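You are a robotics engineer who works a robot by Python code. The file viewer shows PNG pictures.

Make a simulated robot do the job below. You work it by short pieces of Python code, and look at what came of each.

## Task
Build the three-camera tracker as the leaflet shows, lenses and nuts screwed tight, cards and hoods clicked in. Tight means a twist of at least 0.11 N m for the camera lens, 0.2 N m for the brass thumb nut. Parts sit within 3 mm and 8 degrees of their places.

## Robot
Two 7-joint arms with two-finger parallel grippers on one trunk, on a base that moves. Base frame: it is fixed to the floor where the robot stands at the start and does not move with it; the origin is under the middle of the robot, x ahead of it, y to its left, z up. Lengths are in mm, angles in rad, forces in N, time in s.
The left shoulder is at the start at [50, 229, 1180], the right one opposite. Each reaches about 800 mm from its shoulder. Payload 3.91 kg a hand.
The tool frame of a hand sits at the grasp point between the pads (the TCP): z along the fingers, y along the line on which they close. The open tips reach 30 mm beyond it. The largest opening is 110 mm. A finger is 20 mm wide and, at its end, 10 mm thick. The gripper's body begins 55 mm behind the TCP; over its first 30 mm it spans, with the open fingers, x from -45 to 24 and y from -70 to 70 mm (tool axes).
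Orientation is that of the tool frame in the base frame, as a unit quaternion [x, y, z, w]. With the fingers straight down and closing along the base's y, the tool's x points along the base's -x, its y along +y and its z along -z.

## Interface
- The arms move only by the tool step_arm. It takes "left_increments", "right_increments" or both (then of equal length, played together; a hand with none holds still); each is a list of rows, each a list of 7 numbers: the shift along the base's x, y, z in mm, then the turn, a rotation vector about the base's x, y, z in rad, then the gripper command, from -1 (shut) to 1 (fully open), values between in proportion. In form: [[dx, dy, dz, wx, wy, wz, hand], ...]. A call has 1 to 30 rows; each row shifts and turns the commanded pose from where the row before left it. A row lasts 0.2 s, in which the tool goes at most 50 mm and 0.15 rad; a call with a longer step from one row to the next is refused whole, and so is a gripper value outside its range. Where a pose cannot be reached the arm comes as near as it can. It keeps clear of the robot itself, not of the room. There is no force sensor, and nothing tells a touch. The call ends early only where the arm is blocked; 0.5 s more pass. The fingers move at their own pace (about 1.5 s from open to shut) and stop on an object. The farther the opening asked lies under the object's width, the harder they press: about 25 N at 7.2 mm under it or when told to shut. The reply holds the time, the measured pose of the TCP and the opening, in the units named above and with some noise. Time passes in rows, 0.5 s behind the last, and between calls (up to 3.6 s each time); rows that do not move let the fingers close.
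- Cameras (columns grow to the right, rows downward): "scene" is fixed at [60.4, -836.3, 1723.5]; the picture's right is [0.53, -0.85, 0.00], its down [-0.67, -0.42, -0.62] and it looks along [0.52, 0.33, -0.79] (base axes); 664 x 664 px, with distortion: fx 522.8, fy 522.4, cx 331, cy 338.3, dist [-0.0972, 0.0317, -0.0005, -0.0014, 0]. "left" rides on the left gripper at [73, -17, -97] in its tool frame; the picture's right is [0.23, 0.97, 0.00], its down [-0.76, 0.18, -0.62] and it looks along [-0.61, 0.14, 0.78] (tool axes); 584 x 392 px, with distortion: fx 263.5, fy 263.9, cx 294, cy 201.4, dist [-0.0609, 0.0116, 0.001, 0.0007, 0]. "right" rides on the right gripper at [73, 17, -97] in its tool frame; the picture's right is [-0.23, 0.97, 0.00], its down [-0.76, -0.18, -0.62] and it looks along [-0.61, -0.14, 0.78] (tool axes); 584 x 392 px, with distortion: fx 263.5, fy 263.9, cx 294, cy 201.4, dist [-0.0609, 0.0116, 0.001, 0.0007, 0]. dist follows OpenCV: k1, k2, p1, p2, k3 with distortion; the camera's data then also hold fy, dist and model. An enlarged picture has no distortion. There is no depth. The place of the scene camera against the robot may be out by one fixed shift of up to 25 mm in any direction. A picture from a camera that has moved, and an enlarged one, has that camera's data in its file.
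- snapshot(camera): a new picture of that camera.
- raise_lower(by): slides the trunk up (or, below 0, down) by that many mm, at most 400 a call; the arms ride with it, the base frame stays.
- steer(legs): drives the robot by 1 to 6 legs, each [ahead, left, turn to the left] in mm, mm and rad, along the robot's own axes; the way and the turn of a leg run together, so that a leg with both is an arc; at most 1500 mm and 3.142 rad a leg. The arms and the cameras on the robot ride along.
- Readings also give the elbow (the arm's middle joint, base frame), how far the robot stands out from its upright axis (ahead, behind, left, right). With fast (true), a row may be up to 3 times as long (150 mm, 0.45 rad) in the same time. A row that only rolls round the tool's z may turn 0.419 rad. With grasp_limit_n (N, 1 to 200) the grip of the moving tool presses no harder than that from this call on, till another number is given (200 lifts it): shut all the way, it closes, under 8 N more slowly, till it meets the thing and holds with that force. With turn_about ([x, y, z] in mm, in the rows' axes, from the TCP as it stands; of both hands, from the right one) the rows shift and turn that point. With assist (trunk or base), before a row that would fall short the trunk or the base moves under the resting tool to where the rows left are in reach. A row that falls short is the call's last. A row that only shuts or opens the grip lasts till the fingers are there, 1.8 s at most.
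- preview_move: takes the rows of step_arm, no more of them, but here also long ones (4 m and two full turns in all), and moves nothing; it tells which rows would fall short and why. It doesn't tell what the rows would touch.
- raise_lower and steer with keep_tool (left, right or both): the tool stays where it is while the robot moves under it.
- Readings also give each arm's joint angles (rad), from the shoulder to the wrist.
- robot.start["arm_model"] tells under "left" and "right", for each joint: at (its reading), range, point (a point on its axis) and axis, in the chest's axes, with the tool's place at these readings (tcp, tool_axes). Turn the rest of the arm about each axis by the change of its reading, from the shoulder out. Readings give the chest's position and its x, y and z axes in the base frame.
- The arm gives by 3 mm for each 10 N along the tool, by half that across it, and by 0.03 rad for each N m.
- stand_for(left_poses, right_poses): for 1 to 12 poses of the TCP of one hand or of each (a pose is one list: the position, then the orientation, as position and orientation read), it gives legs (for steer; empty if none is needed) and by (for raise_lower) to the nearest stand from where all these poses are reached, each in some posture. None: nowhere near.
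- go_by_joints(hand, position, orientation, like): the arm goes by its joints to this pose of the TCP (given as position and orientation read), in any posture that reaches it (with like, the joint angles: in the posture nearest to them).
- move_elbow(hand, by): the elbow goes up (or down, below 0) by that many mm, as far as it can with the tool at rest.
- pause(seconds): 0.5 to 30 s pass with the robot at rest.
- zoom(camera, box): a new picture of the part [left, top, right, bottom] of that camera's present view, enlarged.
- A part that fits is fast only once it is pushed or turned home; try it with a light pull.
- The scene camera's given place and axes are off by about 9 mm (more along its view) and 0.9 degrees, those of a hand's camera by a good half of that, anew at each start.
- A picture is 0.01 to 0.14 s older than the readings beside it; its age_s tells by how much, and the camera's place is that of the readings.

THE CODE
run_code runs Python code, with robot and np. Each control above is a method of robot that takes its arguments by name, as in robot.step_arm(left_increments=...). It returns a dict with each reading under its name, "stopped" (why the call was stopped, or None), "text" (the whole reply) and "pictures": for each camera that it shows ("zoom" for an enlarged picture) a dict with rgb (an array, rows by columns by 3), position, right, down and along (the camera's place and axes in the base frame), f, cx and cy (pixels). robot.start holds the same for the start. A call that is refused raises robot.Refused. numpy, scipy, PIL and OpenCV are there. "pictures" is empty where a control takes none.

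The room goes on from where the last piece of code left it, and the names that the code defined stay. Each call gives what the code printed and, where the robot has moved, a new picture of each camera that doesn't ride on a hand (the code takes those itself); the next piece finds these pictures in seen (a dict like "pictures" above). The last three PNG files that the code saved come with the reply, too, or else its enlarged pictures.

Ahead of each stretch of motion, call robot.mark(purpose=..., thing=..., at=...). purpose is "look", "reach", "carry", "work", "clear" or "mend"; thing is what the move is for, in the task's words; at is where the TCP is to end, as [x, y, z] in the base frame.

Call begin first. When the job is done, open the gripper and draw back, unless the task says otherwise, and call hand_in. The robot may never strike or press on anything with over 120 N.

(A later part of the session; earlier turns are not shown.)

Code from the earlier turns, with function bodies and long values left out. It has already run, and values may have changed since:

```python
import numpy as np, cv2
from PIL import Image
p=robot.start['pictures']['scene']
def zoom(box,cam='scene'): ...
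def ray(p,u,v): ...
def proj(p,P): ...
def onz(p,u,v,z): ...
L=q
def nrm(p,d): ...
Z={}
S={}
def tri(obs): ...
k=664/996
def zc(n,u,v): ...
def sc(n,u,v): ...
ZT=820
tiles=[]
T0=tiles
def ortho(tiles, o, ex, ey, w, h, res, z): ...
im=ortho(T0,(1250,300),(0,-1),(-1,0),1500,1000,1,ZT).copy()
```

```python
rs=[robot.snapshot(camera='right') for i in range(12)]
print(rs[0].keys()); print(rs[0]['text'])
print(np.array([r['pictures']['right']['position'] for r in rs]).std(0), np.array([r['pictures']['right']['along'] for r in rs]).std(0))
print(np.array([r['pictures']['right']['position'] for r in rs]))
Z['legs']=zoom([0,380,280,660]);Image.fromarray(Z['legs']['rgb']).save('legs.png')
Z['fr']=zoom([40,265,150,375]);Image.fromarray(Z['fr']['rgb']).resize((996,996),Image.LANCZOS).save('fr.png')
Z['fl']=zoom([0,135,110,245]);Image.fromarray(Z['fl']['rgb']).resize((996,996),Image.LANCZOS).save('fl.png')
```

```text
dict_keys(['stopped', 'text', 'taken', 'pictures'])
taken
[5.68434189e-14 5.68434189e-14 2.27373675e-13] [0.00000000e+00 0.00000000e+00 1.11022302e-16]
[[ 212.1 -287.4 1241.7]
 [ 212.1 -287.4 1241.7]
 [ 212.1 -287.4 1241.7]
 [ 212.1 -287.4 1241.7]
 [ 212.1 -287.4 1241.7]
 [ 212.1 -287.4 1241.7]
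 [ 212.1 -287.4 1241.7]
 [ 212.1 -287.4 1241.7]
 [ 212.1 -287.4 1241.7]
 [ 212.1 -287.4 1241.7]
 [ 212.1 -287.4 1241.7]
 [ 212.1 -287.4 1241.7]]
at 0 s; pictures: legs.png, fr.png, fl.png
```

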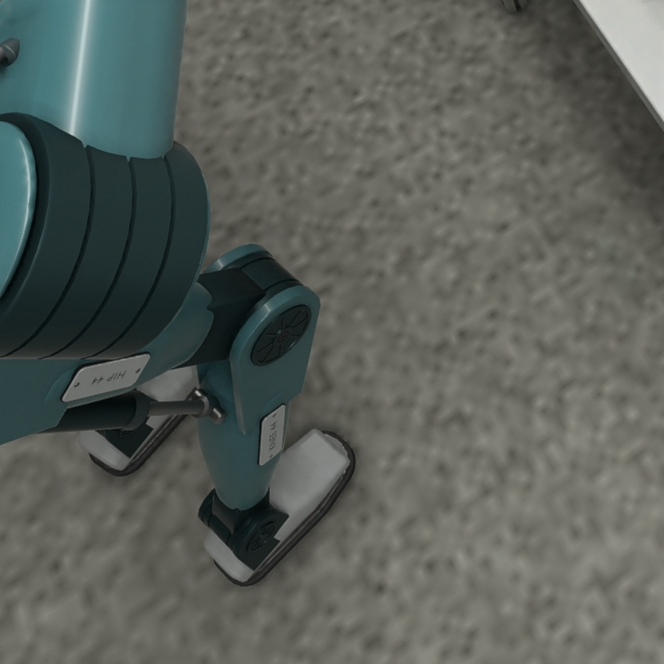

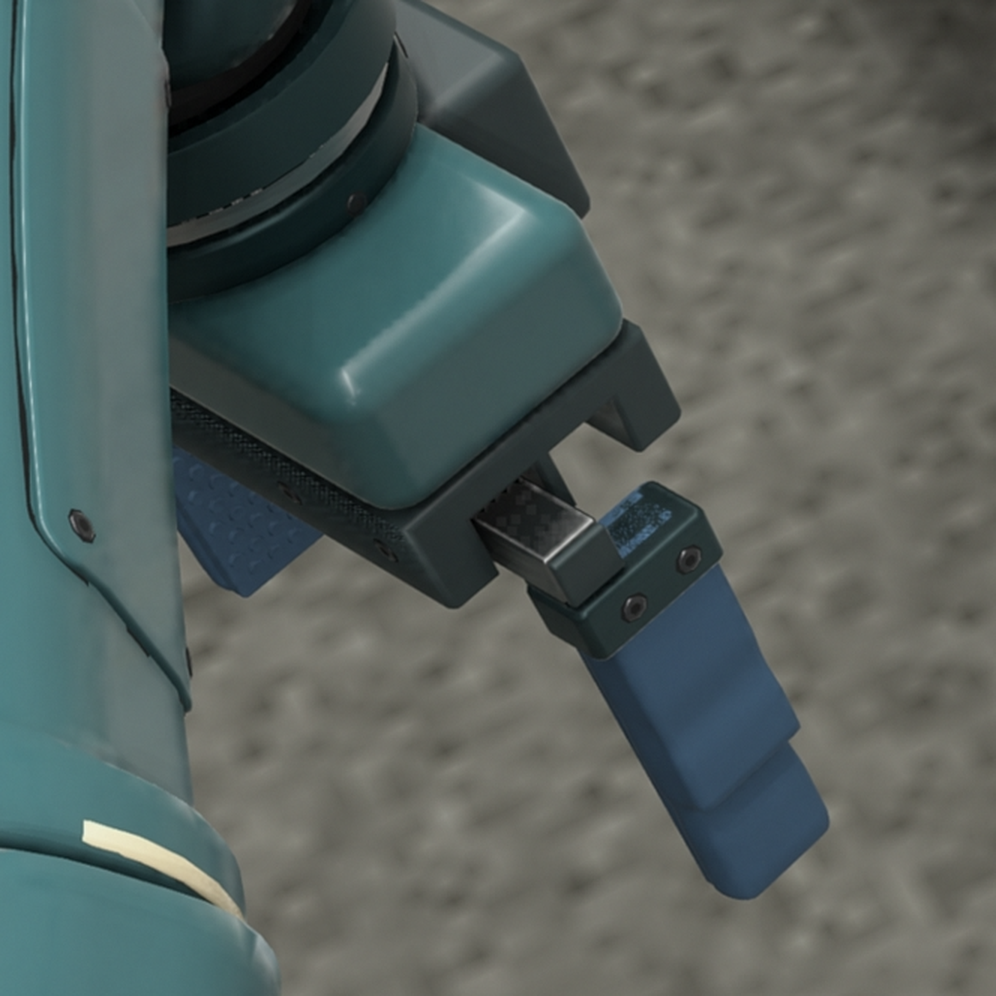

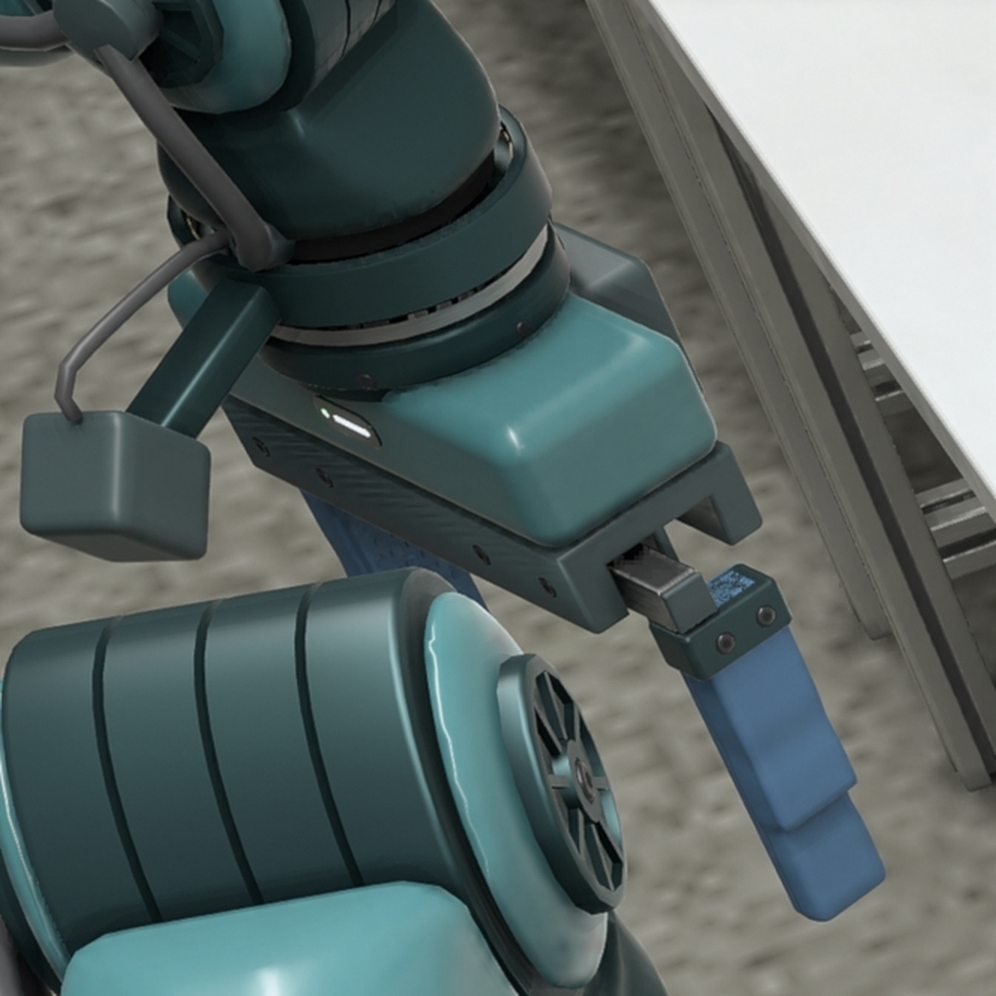

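```python
from scipy.spatial.transform import Rotation as Rot
from scipy.optimize import least_squares
def onplane(p,u,v,n,d0):
    d=ray(p,u,v);o=np.array(p['position']);n=np.array(n,float);return o+d*(d0-o@n)/(d@n)
print('toe',onz(Z['legs'],345,440,15),'heel',onz(Z['legs'],235,583,5),'Lheel',onz(Z['legs'],110,473,5))
for y in(-150,-180):print('knee',onplane(Z['legs'],283,335,[0,1,0],y),onplane(Z['legs'],318,300,[0,1,0],y))
Z['u']=zoom([130,190,330,420]);Image.fromarray(Z['u']['rgb']).save('u.png')
Z['u2']=zoom([0,30,300,200],'right');Image.fromarray(Z['u2']['rgb']).resize((1168,782)).save('u2.png')
Z['u3']=zoom([220,60,440,260],'left');Image.fromarray(Z['u3']['rgb']).resize((1168,782)).save('u3.png')
TH=np.radians(-23.7);U=np.array([np.cos(TH),np.sin(TH),0]);V=np.array([-np.sin(TH),np.cos(TH),0]);O=np.array([560,-440,0.])
def W_(a,b,z): return O+a*U+b*V+np.array([0,0,z])
def Rdown(yaw): return Rot.from_euler('z',yaw)*Rot.from_quat([0,1,0,0])
def pose(P,R): return list(map(float,P))+list(map(float,R.as_quat()))
rp=[pose(W_(a,b,855),Rdown(TH)) for a,b in[(418,-110),(404,-186),(362,-322),(412,-12),(0,0),(0,-125),(-12,-415)]]
lp=[pose(W_(a,b,855),Rdown(TH)) for a,b in[(175,522),(41,535),(0,125),(0,0)]]
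print(robot.stand_for(right_poses=rp)['text'])
print(robot.stand_for(right_poses=rp,left_poses=lp)['text'])
```

```text
toe [  89.30189792 -115.27733697   15.        ] heel [-111.88385436 -115.8839406     5.        ] Lheel [-111.69187039  130.82380649    5.        ]
knee [ 124.78079381 -150.          422.95195412] [ 174.08558335 -150.          415.07777328]
knee [ 121.96653793 -180.          479.80237139] [ 169.11608386 -180.          472.27239196]
legs: [[225.0, -450.0, 0.0], [0.0, 0.0, 1.047]]
by: -400.0
legs: None
by: None
at 0 s; pictures: scene, u.png, u2.png, u3.png
```

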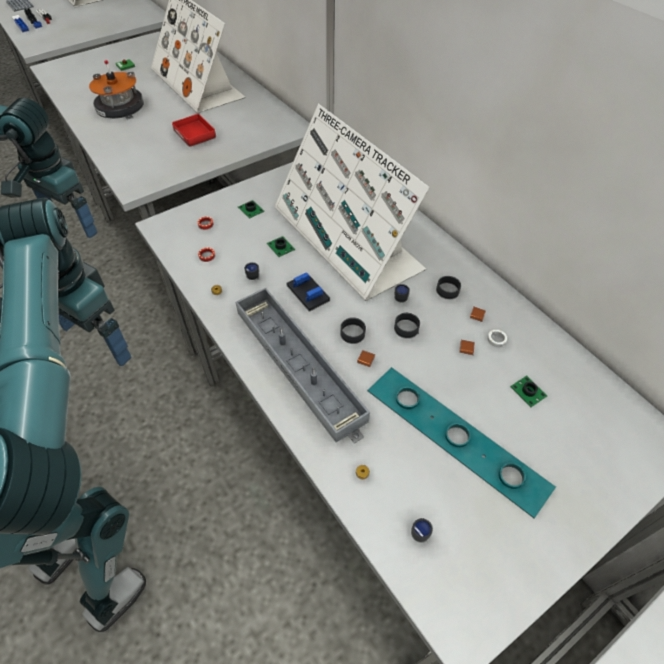

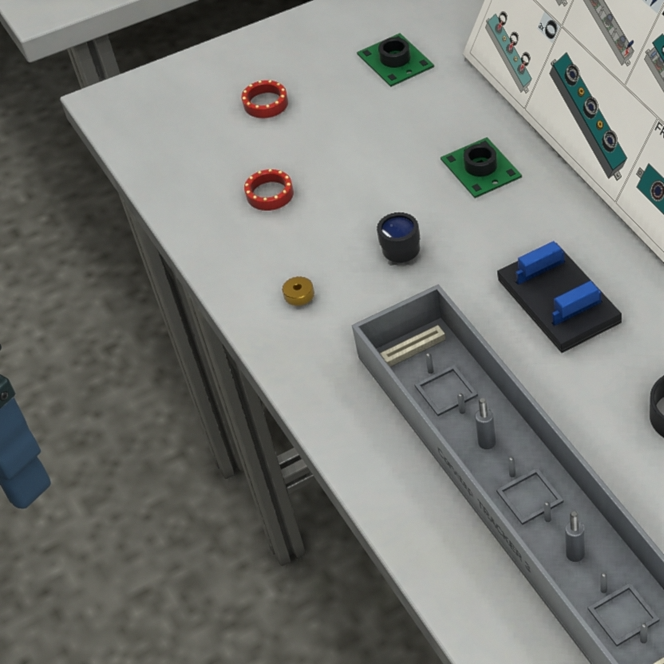

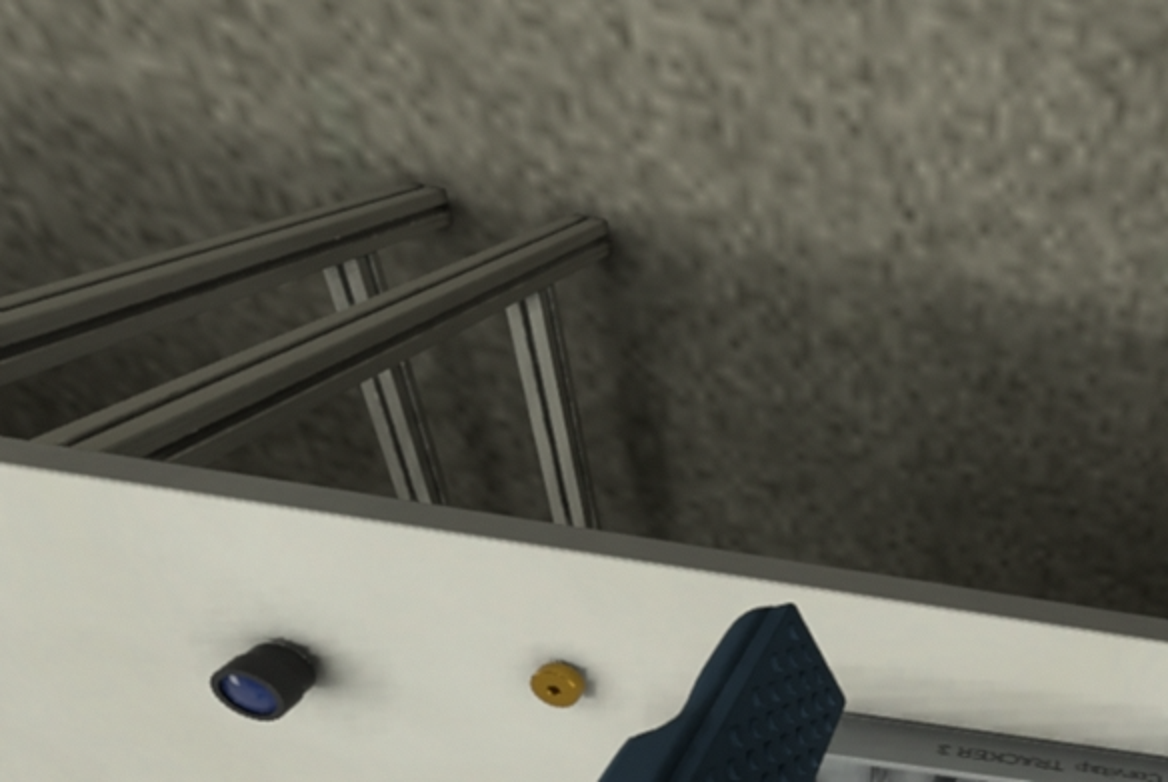

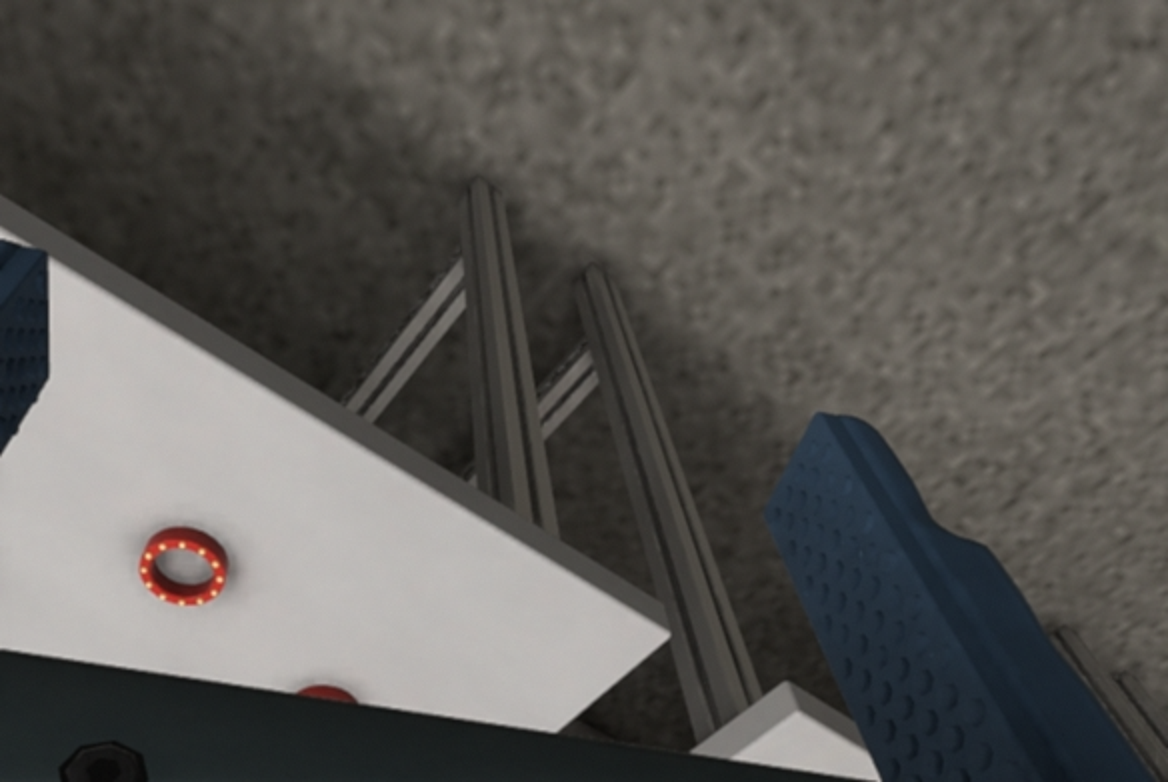

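```python
def ab(P): P=np.array(P,float)-O; return np.array([P@U,P@V,P[2]]).round(1)
b1=onz(L,81,362,820);b2=onz(L,361,650,820);print(ab(b1),ab(b2))
e=(b1-b2)/np.linalg.norm(b1-b2)
print('top',ab(onplane(L,217,32,e,b1@e)),ab(onplane(L,562,296,e,b2@e)),'foot',ab(onz(L,548,552,821)))
for uv in[(136,224),(300,480),(430,645)]: print('edge',ab(onz(p,*uv,820)))
AM=robot.start['arm_model']
def fk(h,q,full=False):
    m=AM[h];R=np.eye(3);t=np.zeros(3);pts=[]
    for i in range(7):
        ax=np.array(m['axis'][i]);pt=np.array(m['point'][i]);pts.append(R@pt+t)
        Ri=Rot.from_rotvec(ax/np.linalg.norm(ax)*(q[i]-m['at'][i])).as_matrix()
        t=R@(pt-Ri@pt)+t;R=R@Ri
    P=R@np.array(m['tcp'])+t;Rt=R@np.array(m['tool_axes']).T
    return (P,Rt,pts) if full else (P,Rt)
for h in('left','right'):
    for q4 in(0.035,0.3,0.5,2.51):
        q=np.array(AM[h]['at']);q[3]=q4;P,R,pts=fk(h,q,True);print(h,q4,np.linalg.norm(pts[5]-pts[1]).round(1))
print(robot.preview_move(right_increments=[[300,75,-290,0,0,0,1]]))
```

```text
[231.1 490.5 820. ] [230.9  71.1 820. ]
top [ 382.3  490.5 1077.6] [ 381.    71.  1076.7] foot [416.9  71.1 821. ]
edge [-113.   646.1  820. ]
edge [-130.2 -216.7  820. ]
edge [-110.7 -560.4  820. ]
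left 0.035 610.6
left 0.3 609.1
left 0.5 600.9
left 2.51 227.7
right 0.035 610.5
right 0.3 609.0
right 0.5 600.8
right 2.51 227.7
{'stopped': None, 'text': 'right hand would fall short: row 1 (row 1: joint 1, 2 at its end (1 is at the shoulder); short by 101.0 mm and 0.0 rad; another posture of the arm reaches the last pose; with assist the robot looks for a place from which the rows are in reach)', 'right hand would fall short': 'row 1 (row 1: joint 1, 2 at its end (1 is at the shoulder); short by 101.0 mm and 0.0 rad; another posture of the arm reaches the last pose; with assist the robot looks for a place from which the rows are in reach)', 'pictures': {}}
at 0 s; pictures: scene
```

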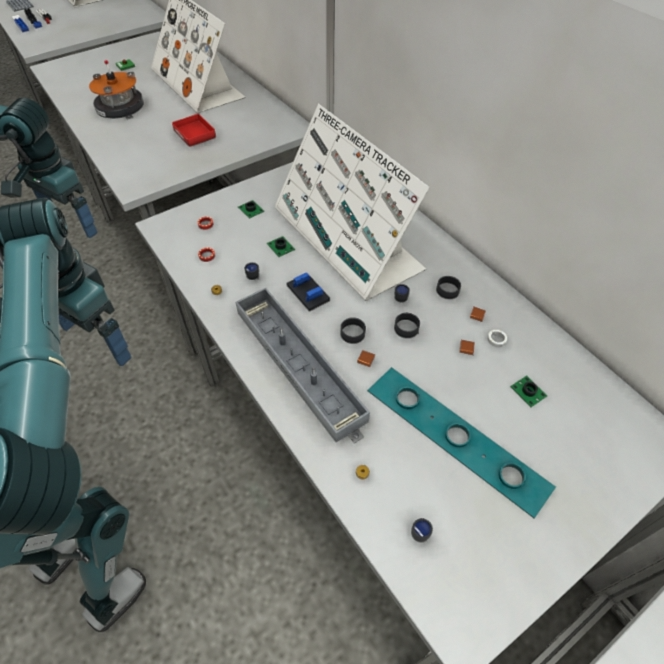

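```python
RP=dict(p2=(330,-167),p3=(418,-110),b3=(362,-322),rw=(404,-186),h3=(412,-12),l2=(301,28),l3=(-12,-415),n=(-30,-269),H0=(0,0),H1=(0,125),H3=(0,-125))
LP=dict(b1=(175,522),r1=(41,535),r2=(-9,419),n=(-44,292),H0=(0,0),H1=(0,125),c2=(0,-178),c1=(0,178))
for a0,b0,h in[(-260,70,0),(-240,70,0),(-260,70,15),(-260,70,25),(-280,60,25),(-260,40,15)]:
    c,s=np.cos(np.radians(h)),np.sin(np.radians(h))
    out=[]
    for sg,D in((-1,RP),(1,LP)):
        sh=np.array([a0+50*c-sg*229*s,b0+50*s+sg*229*c,1180])
        out.append({k_:int(np.linalg.norm(np.array([*v,1045])-sh)) for k_,v in D.items()})
    print(a0,b0,h,out)
```

```text
-260 70 0 [{'p2': 556, 'p3': 644, 'b3': 609, 'rw': 629, 'h3': 653, 'l2': 560, 'l3': 350, 'n': 250, 'H0': 295, 'H1': 378, 'H3': 251}, {'b1': 464, 'r1': 370, 'r2': 270, 'n': 214, 'H0': 389, 'H1': 304, 'c2': 538, 'c1': 277}]
-240 70 0 [{'p2': 537, 'p3': 624, 'b3': 591, 'rw': 609, 'h3': 634, 'l2': 542, 'l3': 339, 'n': 236, 'H0': 282, 'H1': 367, 'H3': 235}, {'b1': 448, 'r1': 356, 'r2': 255, 'n': 198, 'H0': 379, 'H1': 290, 'c2': 530, 'c1': 262}]
-260 70 15 [{'p2': 501, 'p3': 586, 'b3': 562, 'rw': 574, 'h3': 593, 'l2': 501, 'l3': 338, 'n': 224, 'H0': 246, 'H1': 332, 'H3': 204}, {'b1': 514, 'r1': 410, 'r2': 316, 'n': 264, 'H0': 429, 'H1': 351, 'c2': 569, 'c1': 327}]
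-260 70 25 [{'p2': 470, 'p3': 552, 'b3': 539, 'rw': 543, 'h3': 556, 'l2': 463, 'l3': 344, 'n': 221, 'H0': 213, 'H1': 300, 'H3': 179}, {'b1': 552, 'r1': 445, 'r2': 352, 'n': 299, 'H0': 452, 'H1': 381, 'c2': 585, 'c1': 360}]
-280 60 25 [{'p2': 488, 'p3': 572, 'b3': 553, 'rw': 561, 'h3': 577, 'l2': 484, 'l3': 342, 'n': 224, 'H0': 230, 'H1': 316, 'H3': 192}, {'b1': 573, 'r1': 466, 'r2': 373, 'n': 317, 'H0': 459, 'H1': 393, 'c2': 588, 'c1': 374}]
-260 40 15 [{'p2': 500, 'p3': 589, 'b3': 553, 'rw': 572, 'h3': 601, 'l2': 512, 'l3': 314, 'n': 208, 'H0': 264, 'H1': 357, 'H3': 208}, {'b1': 527, 'r1': 428, 'r2': 328, 'n': 264, 'H0': 408, 'H1': 337, 'c2': 544, 'c1': 317}]
at 0 s; pictures: none, as the robot has not moved
```

```python
import time
t=time.time()
for z in(755,855,955):
  print('z',z)
  for y in(-230,-100,30):
    s=''
    for x in(200,230,260,290,320,590,610,630,650):
        r=robot.stand_for(right_poses=[pose([x,y,z],Rdown(-np.pi/2))])
        s+=f" {x}:{'ok' if (r['legs']==[] and not r['by']) else ('by%d'%r['by'] if r['legs']==[] else '--')}"
    print(y,s)
print(time.time()-t, r)
```

```text
z 755
-230  200:ok 230:ok 260:ok 290:ok 320:ok 590:-- 610:-- 630:-- 650:--
-100  200:by-100 230:ok 260:ok 290:ok 320:ok 590:-- 610:-- 630:-- 650:--
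30  200:by-100 230:ok 260:ok 290:ok 320:ok 590:-- 610:-- 630:-- 650:--
z 855
-230  200:by100 230:by100 260:ok 290:ok 320:ok 590:-- 610:-- 630:-- 650:--
-100  200:ok 230:ok 260:ok 290:ok 320:ok 590:-- 610:-- 630:-- 650:--
30  200:ok 230:ok 260:ok 290:ok 320:ok 590:-- 610:-- 630:-- 650:--
z 955
-230  200:-- 230:-- 260:by100 290:ok 320:ok 590:-- 610:-- 630:-- 650:--
-100  200:by100 230:by-100 260:ok 290:ok 320:ok 590:-- 610:-- 630:-- 650:--
30  200:ok 230:ok 260:ok 290:ok 320:ok 590:-- 610:-- 630:-- 650:--
12.131753921508789 {'stopped': None, 'text': 'legs: [[150.0, 150.0, 0.0]]\nby: 0.0', 'legs': [[150.0, 150.0, 0.0]], 'by': 0.0, 'pictures': {}}
at 0 s; pictures: scene
```

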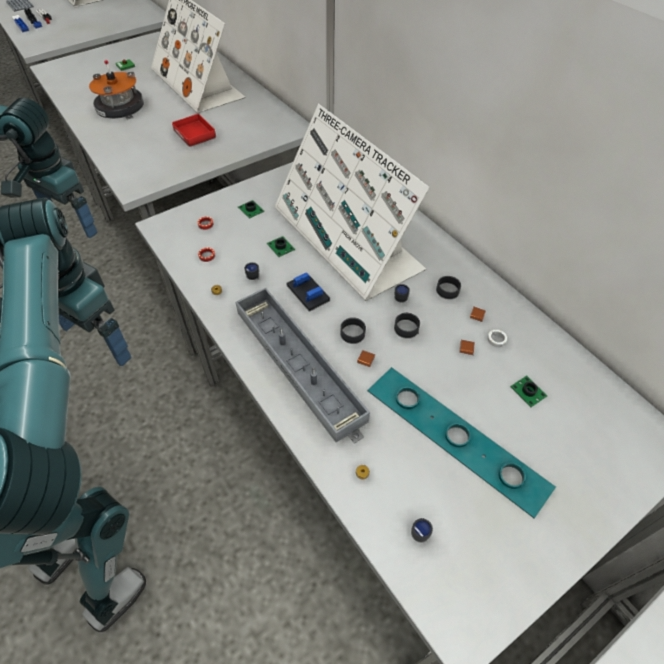

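```python
P0=np.array(robot.start['right_position'])
for x in(540,560,580,600,620,635,650):
    d=np.array([x,-229,855])-P0
    r=robot.preview_move(right_increments=[[*d,0,0,-1.57,1]])
    r2=robot.stand_for(right_poses=[pose([x,-229,855],Rdown(-np.pi/2))])
    print(x,r['text'][:260],r2['legs'],r2['by'])
```

```text
540 right hand would fall short: row 1 (row 1: joint 1, 2 at its end (1 is at the shoulder); short by 68.0 mm and 0.262 rad; another posture of the arm reaches the last pose; with assist the robot looks for a place from which the rows are in reach) [] -100.0
560 right hand would fall short: row 1 (row 1: joint 1, 2 at its end (1 is at the shoulder); short by 82.0 mm and 0.314 rad; another posture of the arm reaches the last pose; with assist the robot looks for a place from which the rows are in reach) [[75.0, 0.0, 0.0]] 0.0
580 right hand would fall short: row 1 (row 1: joint 1, 2 at its end (1 is at the shoulder); short by 97.0 mm and 0.349 rad; another posture of the arm reaches the last pose; with assist the robot looks for a place from which the rows are in reach) [[75.0, 0.0, 0.0]] 0.0
600 right hand would fall short: row 1 (row 1: joint 1, 2 at its end (1 is at the shoulder); short by 111.0 mm and 0.384 rad; another posture of the arm reaches the last pose; with assist the robot looks for a place from which the rows are in reach) [[75.0, 0.0, 0.0]] 0.0
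620 right hand would fall short: row 1 (row 1: joint 1, 2 at its end (1 is at the shoulder); short by 126.0 mm and 0.454 rad; another posture of the arm reaches the last pose; with assist the robot looks for a place from which the rows are in reach) [[150.0, 0.0, 0.0]] 0.0
635 right hand would fall short: row 1 (row 1: joint 1, 2 at its end (1 is at the shoulder); short by 138.0 mm and 0.471 rad; another posture of the arm reaches the last pose; with assist the robot looks for a place from which the rows are in reach) [[150.0, 0.0, 0.0]] 0.0
650 right hand would fall short: row 1 (row 1: joint 1, 2 at its end (1 is at the shoulder); short by 151.0 mm and 0.506 rad; the last pose is in reach with the trunk moved by -50.0 mm; with assist the robot looks for a place from which the rows are in reach) [[150.0, 0.0, 0.0]] 0.0
at 0 s; pictures: scene
```

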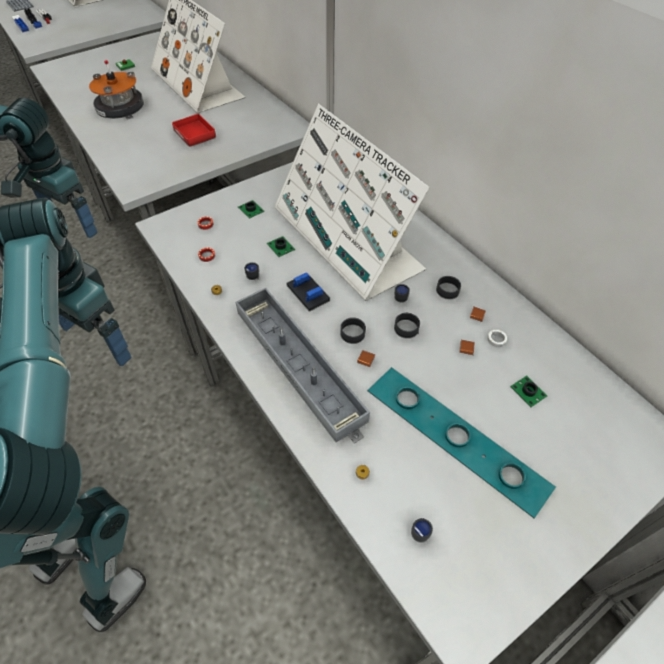

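```python
ST=dict(robot.start)
LOG=[]
def upd(r):
    for k_,v in r.items():
        if k_ not in('pictures',): ST[k_]=v
    LOG.append({k_:v for k_,v in r.items() if k_!='pictures'})
    if r.get('stopped'): print('STOPPED',r['stopped'])
    return r
def leg_to(a,b,h):
    x,y,t=ST['robot x, y, heading'];P=W_(a,b,0);dt=TH+np.radians(h)-t
    d=Rot.from_euler('z',-t).apply([P[0]-x,P[1]-y,0])[:2]
    if abs(dt)>1e-4:
        M=np.array([[np.sin(dt),-(1-np.cos(dt))],[1-np.cos(dt),np.sin(dt)]])/dt;d=np.linalg.solve(M,d)
    return [float(d[0]),float(d[1]),float(dt)]
# keep sharp scene views of the untouched table
for n,b in dict(g1=[355,345,465,455],g2=[405,380,515,490],g3=[460,420,570,530],g4=[335,445,445,555],g5=[470,335,580,445],g6=[420,260,530,370]).items(): Z[n]=zoom(b)
lg=leg_to(-345,40,0);print(lg)
robot.mark(purpose='reach',thing='first copper pad (drive up to the table)',at=list(W_(130,-66,855)))
r=upd(robot.steer(legs=[lg]));print(r['text'])
x,y,t=ST['robot x, y, heading'];print(ab([x,y,0]),np.degrees(t-TH))
```

```text
[311.70723349877557, -207.33097618282846, -0.41164303272265607]
clock: 2.8
left_position: [702.2, -448.7, 1092.5]
left_orientation: [0.206, 0.978, 0.0, 0.0]
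left_gripper_width: 110.0
left_joint angles: [1.819, 0.223, -1.592, 1.388, -1.339, 1.648, -1.972]
left_elbow: [687.2, -148.7, 1255.0]
right_position: [395.7, -656.4, 1146.1]
right_orientation: [0.208, 0.978, 0.001, 0.0]
right_gripper_width: 109.9
right_joint angles: [-0.084, 1.916, 0.564, 2.279, -1.002, 1.679, -2.286]
right_elbow: [118.4, -767.6, 1291.7]
trunk travel left (down, up): [-400.0, 103.0]
robot x, y, heading: [257.5, -263.4, -0.42]
stands out: [527.0, 295.0, 337.0, 589.0]
chest position: [258.2, -263.0, 1180.4]
chest axes: [[0.9139, -0.4059, -0.0002], [0.4059, 0.9139, 0.0001], [0.0002, -0.0002, 1.0]]
[-348.    40.1    0. ] -0.3642273954945763
at 3 s; pictures: scene, 168_zoom.png, 169_zoom.png, 170_zoom.png
```

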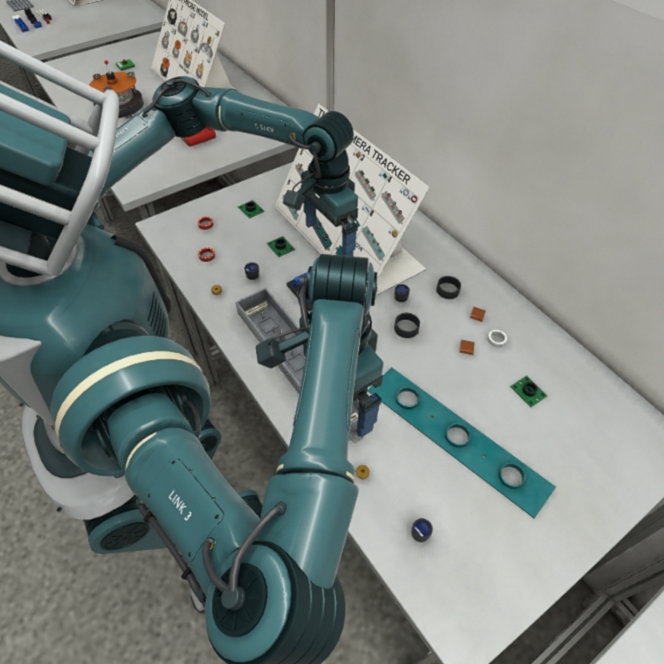

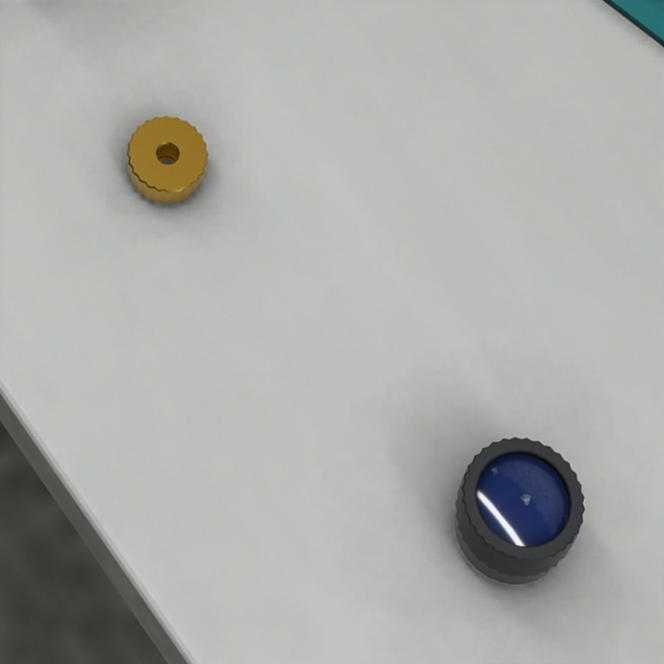

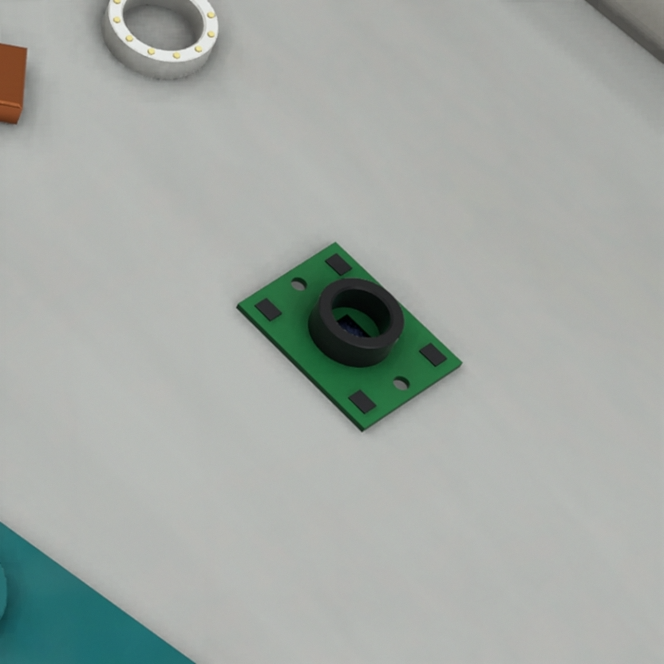

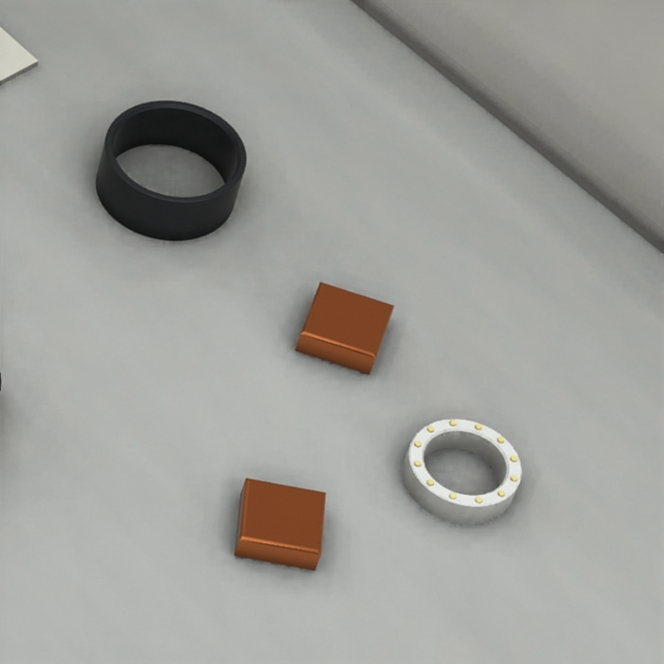

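```python
Z['hip']=zoom([0,260,340,640]);Image.fromarray(Z['hip']['rgb']).resize((996,996),Image.LANCZOS).save('hip.png')
for c in ('left','right'):
    S[c+'2']=robot.snapshot(camera=c)['pictures'][c]
    Image.fromarray(S[c+'2']['rgb']).resize((1168,784),Image.LANCZOS).save(c+'.png')
def toolpose(h,st=None):
    st=st or ST
    return np.array(st[h+'_position'],float),Rot.from_quat(st[h+'_orientation'])
for h in('left','right'):
  for st,pp in((robot.start,S[h]),(ST,S[h+'2'])):
    P,R=toolpose(h,st);print(h,R.inv().apply(pp['position']-P).round(2),R.inv().apply(pp['along']).round(4),R.inv().apply(pp['right']).round(4))
print(ST['right_orientation'],ST['right_position'])
```

```text
left [ 74.9  -18.2  -97.54] [-0.6074  0.1413  0.7818] [0.2285 0.9736 0.0016]
left [ 72.4  -17.49 -97.4 ] [-0.6069  0.1397  0.7825] [2.247e-01 9.745e-01 3.000e-04]
right [ 73.1   16.41 -95.73] [-0.6071 -0.1399  0.7822] [-0.2276  0.9737 -0.0024]
right [ 74.29  16.7  -95.54] [-0.6083 -0.143   0.7808] [-2.286e-01  9.736e-01  1.000e-04]
[0.208, 0.978, 0.001, 0.0] [395.7, -656.4, 1146.1]
at 3 s; pictures: hip.png, left.png, right.png
```

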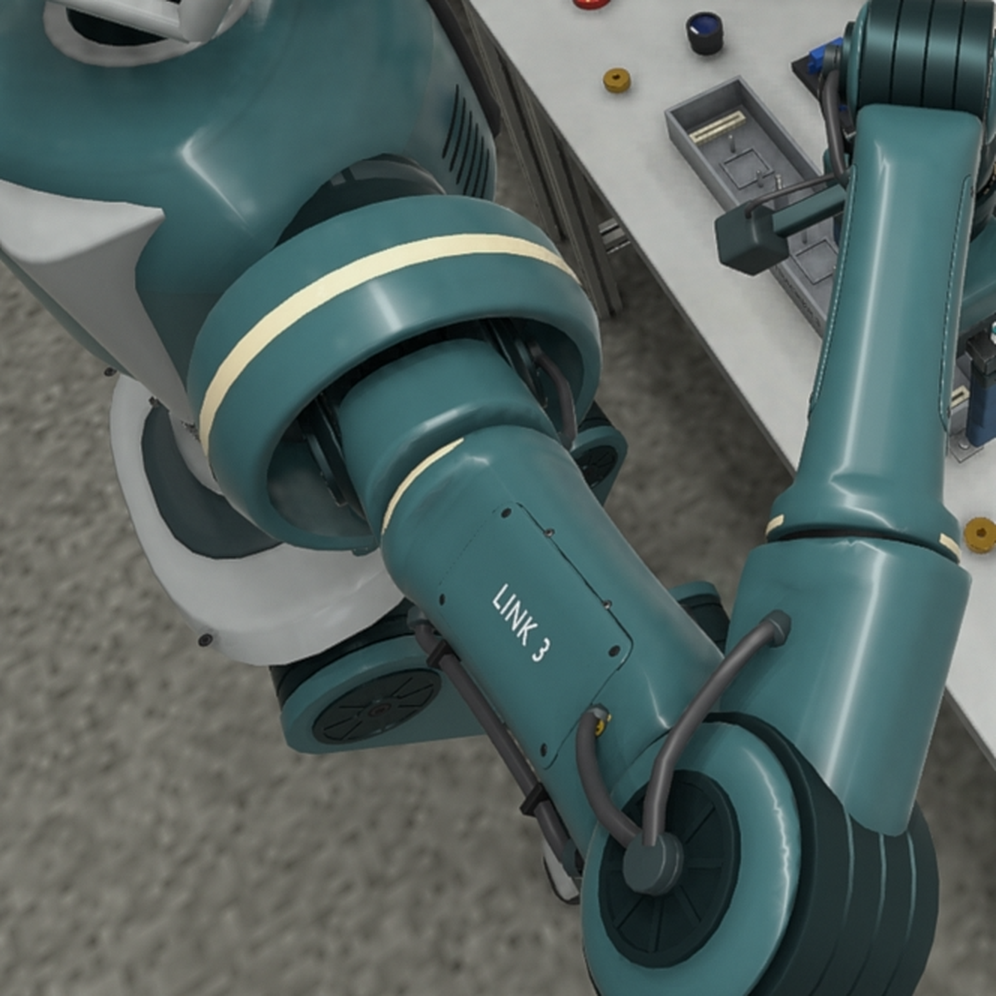

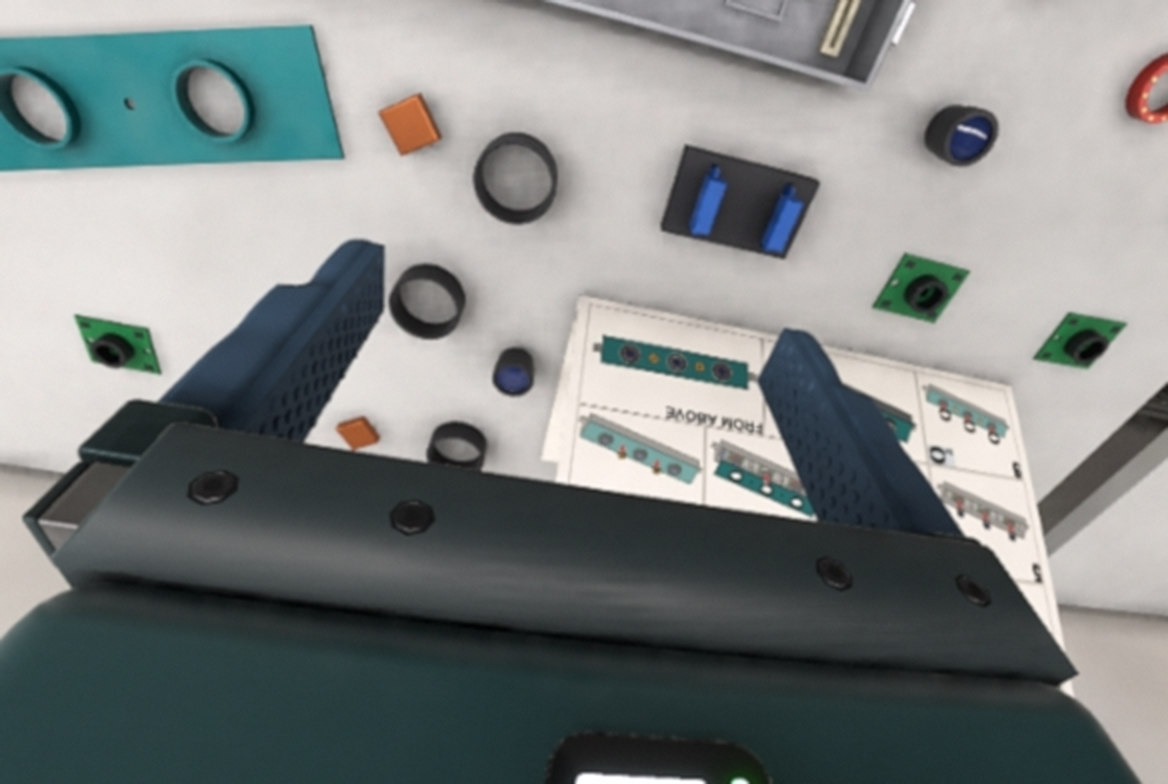

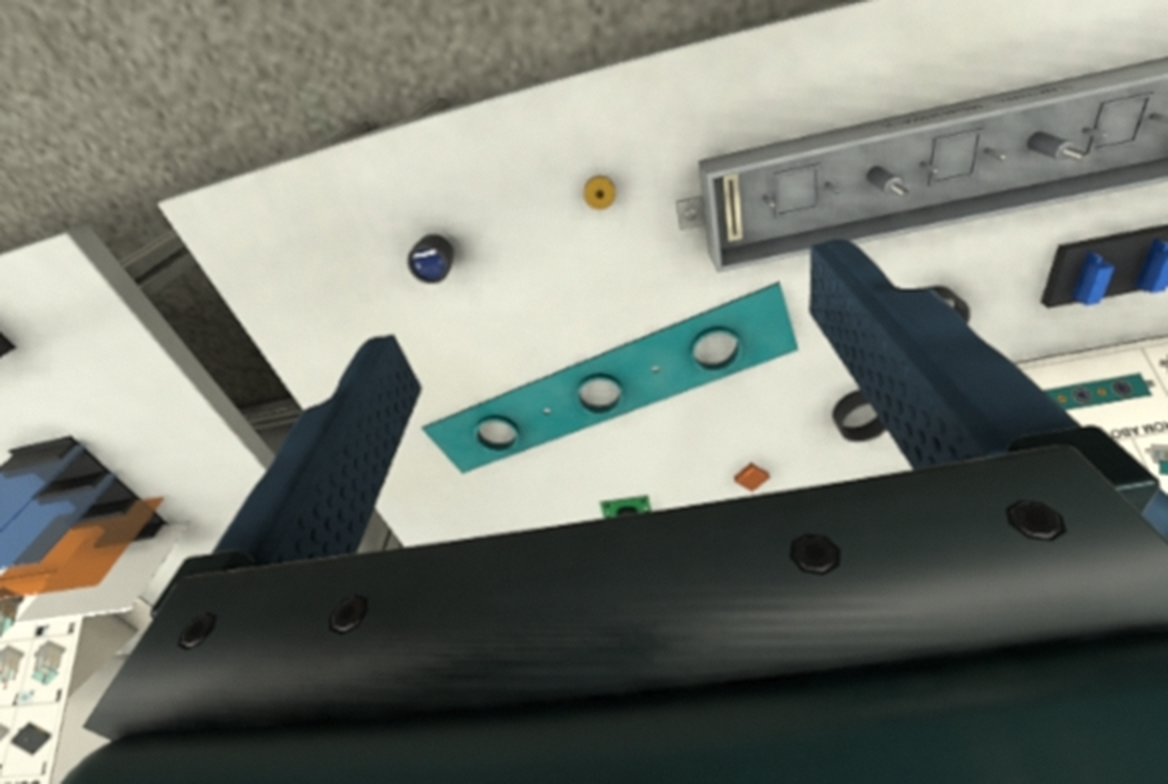

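```python
x,y,t=ST['robot x, y, heading'];rv=np.array([-np.sin(t),np.cos(t),0]);rf=np.array([np.cos(t),np.sin(t),0]);rc=np.array([x,y,0])
def body(u,v,lat):
    P=onplane(*zc('hip',u,v),rv,rc@rv+lat);return ((P-rc)@rf).round(),lat,P[2].round()
print('hip hub',body(378,708,-180),body(378,708,-150),'chest',body(497,170,-60),body(497,170,0),body(497,170,-100),'pelvis back',body(135,480,0),body(206,640,-100),'knee L',body(628,450,90))
def at(n,u,v,z): return ab(onz(*zc(n,u,v),z))
def hgt(n,top,bot,zb):
    B=onz(*zc(n,*bot),zb);p_,u,v=zc(n,*top);d=ray(p_,u,v);o=p_['position']
    s=((B-o)[:2]@d[:2])/(d[:2]@d[:2]);return ab(o+s*d)
print('wall',hgt('h2',(508,796),(505,879),820),hgt('h2',(811,606),(801,696),820),hgt('h1',(96,245),(118,348),820))
for z in(854,):
    print([at('h2',508,796,z),at('h2',811,606,z),at('h1',96,245,z),at('h1',371,116,z),at('h1',119,248,z),at('h1',369,130,z)])
for zf in(823,824,825):print('floor',zf,at('h1',380,222,zf))
zf=824
print('pocket',[at('h1',*uv,zf+3) for uv in[(296,433),(419,370),(496,462),(370,527),(315,435),(414,384),(478,460),(375,513)]])
print('pocket3',[at('h2',*uv,zf+3) for uv in[(347,509),(482,428),(575,544),(439,625)]])
print('pins',[hgt('h1',a_,b_,zf) for a_,b_ in[((338,337),(345,391)),((440,465),(446,518)),((602,667),(606,720)),((715,810),(718,862))]])
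print('stud',hgt('h1',(510,483),(525,615),zf),hgt('h1',(515,530),(525,615),zf),hgt('h2',(302,208),(308,337),zf),hgt('h2',(305,256),(308,337),zf))
print('socket',hgt('h1',(392,270),(394,294),zf),[at('h1',*uv,zf+7) for uv in[(371,245),(392,270),(186,335),(209,361)]])
print('socket2',[at('h2',*uv,zf+7) for uv in[(682,607),(712,643),(513,767),(484,729),(679,627),(689,640),(516,745),(506,733)]])
print('pad',hgt('b',(364,850),(361,879),820),[at('b',*uv,830) for uv in[(293,724),(407,762),(364,850),(247,811)]])
print('board',[at('d',*uv,822) for uv in[(594,801),(706,730),(849,867),(737,941),(663,777),(780,890)]],hgt('d',(733,807),(721,833),822))
print('cover',[at('e',*uv,823) for uv in[(97,186),(203,87),(944,625),(849,763),(380,307),(613,480)]])
print('card',[at('c',*uv,828) for uv in[(469,615),(671,850),(862,750),(530,653),(684,585),(643,783),(801,711)]],hgt('c',(671,850),(673,875),820))
```

```text
hip hub (np.float64(-89.0), -180, np.float64(823.0)) (np.float64(-99.0), -150, np.float64(760.0)) chest (np.float64(128.0), -60, np.float64(1127.0)) (np.float64(136.0), 0, np.float64(1062.0)) (np.float64(122.0), -100, np.float64(1171.0)) pelvis back (np.float64(-153.0), 0, np.float64(934.0)) (np.float64(-159.0), -100, np.float64(877.0)) knee L (np.float64(170.0), 90, np.float64(483.0))
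wall [ -32.7 -190.8  857. ] [  44.9 -190.7  858.6] [-34.  203.7 858.8]
[array([ -31.8, -189.5,  854. ]), array([  46.7, -188.8,  854. ]), array([-32.5, 208. , 854. ]), array([ 46. , 207.9, 854. ]), array([-28.3, 203.9, 854. ]), array([ 43.2, 203.9, 854. ])]
floor 823 [ 41.4 201.3 823. ]
floor 824 [ 41.  200.4 824. ]
floor 825 [ 40.6 199.6 825. ]
pocket [array([-12.7, 148.1, 827. ]), array([ 22.9, 148.8, 827. ]), array([ 23.5, 112.2, 827. ]), array([-12.4, 111.8, 827. ]), array([ -9.1, 144.9, 827. ]), array([ 19.6, 145.5, 827. ]), array([ 20.2, 115.2, 827. ]), array([ -9.2, 114.9, 827. ])]
pocket3 [array([-12.8, -99.5, 827. ]), array([ 23.9, -98.9, 827. ]), array([  23.8, -135.3,  827. ]), array([ -12.4, -135.3,  827. ])]
pins [array([  5.5, 155.5, 844.5]), array([  5.6, 105.9, 844.4]), array([  5.8,  31.3, 844.8]), array([  5.7, -18.1, 844.8])]
stud [  6.   69.2 874.3] [  5.9  69.3 856.8] [  5.9 -54.9 875.4] [  6.  -54.9 856.7]
socket [ 31.9 176.7 833.1] [array([ 32.5, 188.9, 831. ]), array([ 32.7, 178.5, 831. ]), array([-21.1, 188.6, 831. ]), array([-20.4, 177.7, 831. ])]
socket2 [array([  32.5, -163.3,  831. ]), array([  32.6, -174.1,  831. ]), array([ -20. , -174.6,  831. ]), array([ -19.9, -163.6,  831. ]), array([  29.1, -166.9,  831. ]), array([  29. , -170.7,  831. ]), array([ -16.5, -170.6,  831. ]), array([ -16.6, -167. ,  831. ])]
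pad [126.  -87.  831.7] [array([135. , -47.3, 830. ]), array([150.5, -71.5, 830. ]), array([126.8, -86.1, 830. ]), array([110.9, -61.7, 830. ])]
board [array([ 336.6, -291. ,  822. ]), array([ 386.1, -292.1,  822. ]), array([ 384. , -352.7,  822. ]), array([ 335.2, -351.4,  822. ]), array([ 361.3, -296.9,  822. ]), array([ 360. , -346.3,  822. ])] [ 360.4 -321.1  836.4]
cover [array([  85.9, -130.5,  823. ]), array([ 162., -114.,  823.]), array([ 245.9, -496.4,  823. ]), array([ 170.5, -513.2,  823. ]), array([ 152.8, -253.8,  823. ]), array([ 179.5, -373.6,  823. ])]
card [array([105.4, 217.4, 828. ]), array([104.8, 117.5, 828. ]), array([164.3, 118.6, 828. ]), array([111.5, 196.5, 828. ]), array([158.5, 194.7, 828. ]), array([111.2, 140.8, 828. ]), array([158.9, 139. , 828. ])] [104.  116.2 829.6]
at 3 s; pictures: none, as the robot has not moved
```

```python
RT=Rot.from_euler('z',-TH).as_matrix()   # base -> table coords
def toT(P): return RT@(np.array(P,float)-O)
def toB(P): return RT.T@np.array(P,float)+O
def mosaic(tiles,f,cam):
    ext=[]
    for t in tiles:
        h,w=t['rgb'].shape[:2];ext.append([(0-t['cx'])/t['f'],(0-t['cy'])/t['f'],(w-1-t['cx'])/t['f'],(h-1-t['cy'])/t['f']])
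    ext=np.array(ext)*f;x0,y0=np.floor(ext[:,:2].min(0));x1,y1=np.ceil(ext[:,2:].max(0))
    Wd,Hd=int(x1-x0),int(y1-y0);acc=np.zeros((Hd,Wd,3),np.float32);ws=np.zeros((Hd,Wd,1),np.float32)
    for t in tiles:
        h,w=t['rgb'].shape[:2];s=f/t['f']
        ox,oy=-x0-s*t['cx'],-y0-s*t['cy'];ix,iy=max(int(ox),0),max(int(oy),0)
        ww,hh=min(int(w*s)+2,Wd-ix),min(int(h*s)+2,Hd-iy)
        M=np.float32([[s,0,ox-ix],[0,s,oy-iy]])
        m=np.minimum.outer(np.minimum(np.arange(h),np.arange(h)[::-1]),np.minimum(np.arange(w),np.arange(w)[::-1])).astype(np.float32)
        m=np.clip(m-1,0,40)
        wv=cv2.warpAffine(m,M,(ww,hh))[...,None]
        acc[iy:iy+hh,ix:ix+ww]+=wv*cv2.warpAffine(t['rgb'],M,(ww,hh),flags=cv2.INTER_CUBIC,borderMode=cv2.BORDER_REPLICATE);ws[iy:iy+hh,ix:ix+ww]+=wv
    t=tiles[0]
    R=RT@np.array([t['right'],t['down'],t['along']]).T;u_,_,vt=np.linalg.svd(R)
    return dict(rgb=(acc/np.maximum(ws,1e-6)).astype(np.uint8),valid=ws[...,0]>1,f=f,cx=-x0,cy=-y0,C=toT(t['position']),R=u_@vt,cam=cam)
VW={}
VW['s0']=mosaic(T0,2900.,'scene');print(VW['s0']['rgb'].shape)
def grab(h,name,box=(0,0,584,290),mag=3.6):
    w,hh=584/mag,392/mag
    nx=max(1,int(np.ceil((box[2]-box[0]-w)/(w*.92)))+1);ny=max(1,int(np.ceil((box[3]-box[1]-hh)/(hh*.9)))+1)
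    ts=[zoom([float(x0),float(y0),float(x0+w),float(y0+hh)],h) for x0 in np.linspace(box[0],max(box[0],box[2]-w),nx) for y0 in np.linspace(box[1],max(box[1],box[3]-hh),ny)]
    v=mosaic(ts,float(round(263.5*mag)),h);P,R=toolpose(h)
    v.update(tP=toT(P),tR=RT@R.as_matrix(),w=ST[h+'_gripper_width'],q=ST[h+'_joint angles'],name=name,base=ST['robot x, y, heading']);VW[name]=v
    return v
t=time.time();grab('left','l2');grab('right','r2');print(time.time()-t,VW['l2']['rgb'].shape)
a_=zoom([130,100,250,230],'left');b_=zoom([350,150,470,270],'left')
Z['f1']=zoom([120,110,217,175],'left');Z['f2']=zoom([360,155,457,220],'left');Z['f3']=zoom([135,160,232,225],'right');Z['f4']=zoom([390,110,487,175],'right')
Image.fromarray(np.vstack([np.hstack([Z['f1']['rgb'],Z['f2']['rgb']]),np.hstack([Z['f3']['rgb'],Z['f4']['rgb']])])).save('f.png')
Image.fromarray(VW['l2']['rgb']).save('l2.png')
```

```text
(3047, 3056, 3)
11.036048650741577 (1140, 2287, 3)
at 3 s; pictures: f.png
```

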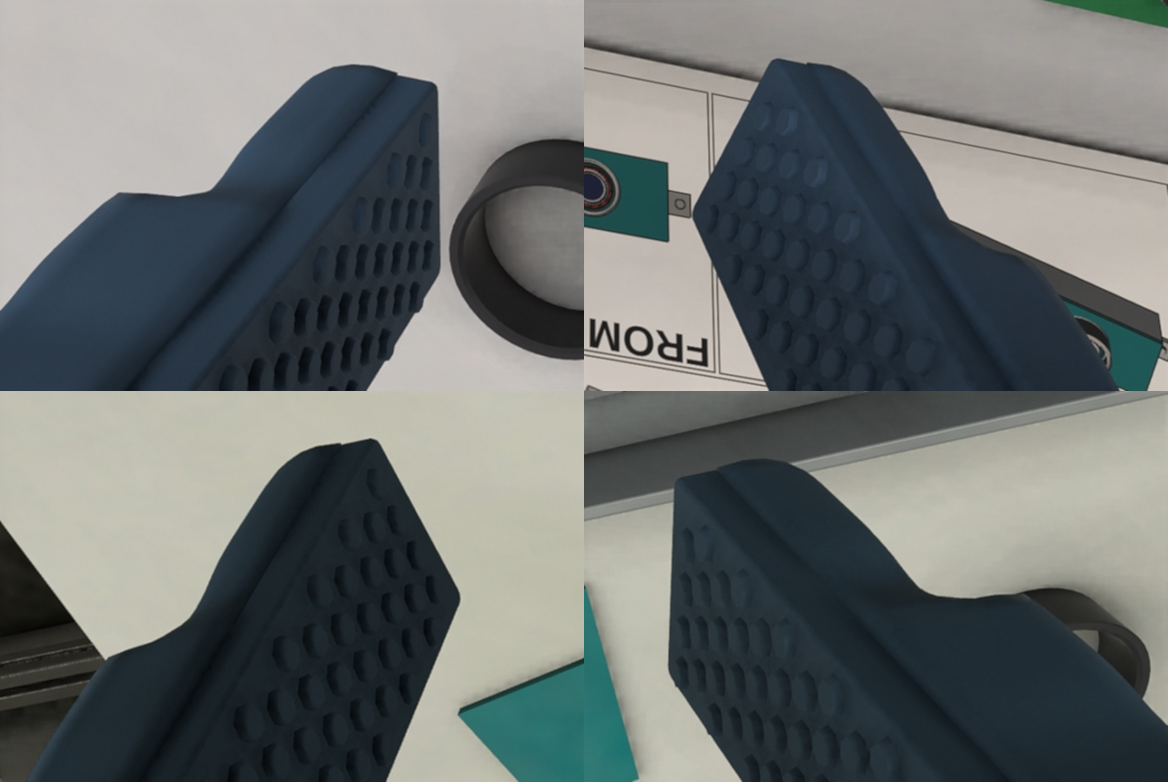

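```python
def nomR(h):
    s=1 if h=='right' else -1
    al=np.array([-0.6074,-0.1412*s,0.7818]);ri=np.array([-0.2275*s,0.9738,0]);al/=np.linalg.norm(al);ri-=al*(al@ri);ri/=np.linalg.norm(ri)
    return np.array([ri,np.cross(al,ri),al]).T
NOMC={'left':np.array([73,-17,-97.]),'right':np.array([73,17,-97.])}
def tray(h,p_,u,v): return nomR(h)@np.array([(u-p_['cx'])/p_['f'],(v-p_['cy'])/p_['f'],1])
FT={'left':[('f1',437,82),('f1',440,276),('f2',773-584,57),('f2',692-584,214)],'right':[('f3',376,437-391),('f3',461,598-391),('f4',675-584,478-391),('f4',668-584,672-391)]}
for h in FT:
    for n,u,v in FT[h]:
        d=tray(h,Z[n],u,v);print(h,(NOMC[h]+d*(127/d[2])).round(1))
for uv in[(395,73),(335,67),(305,80),(250,140),(213,192),(120,193),(60,245),(0,312)]:
    d=tray('left',Z['f1'],*uv);print(uv,(NOMC['left']+d*((10-73)/d[0])).round(1))
for uv in[(815,63),(860,80),(900,135),(950,220),(1030,258),(1080,335),(1115,388)]:
    d=tray('left',Z['f2'],uv[0]-584,uv[1]);print(uv,(NOMC['left']+d*((10-73)/d[0])).round(1))
```

```text
left [ 12.4 -55.5  30. ]
left [ -7.  -55.5  30. ]
left [13.1 52.9 30. ]
left [-5.9 53.2 30. ]
right [ 11.1 -53.5  30. ]
right [ -8.8 -53.7  30. ]
right [11.1 60.2 30. ]
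right [-8.6 60.2 30. ]
(395, 73) [ 10.  -60.8  35.1]
(335, 67) [ 10.  -65.5  33.7]
(305, 80) [ 10.  -66.7  30. ]
(250, 140) [ 10.  -66.5  17.5]
(213, 192) [ 10.  -65.7   8.4]
(120, 193) [ 10.  -71.1   5.7]
(60, 245) [ 10.  -71.4  -2.6]
(0, 312) [ 10.  -70.8 -11.6]
(815, 63) [10.  61.3 37.2]
(860, 80) [10.  65.7 35.6]
(900, 135) [10.  66.3 25.7]
(950, 220) [10.  65.7 11.8]
(1030, 258) [10.  71.8  8.2]
(1080, 335) [10.  71.5 -2.2]
(1115, 388) [10.  71.3 -8.6]
at 3 s; pictures: none, as the robot has not moved
```

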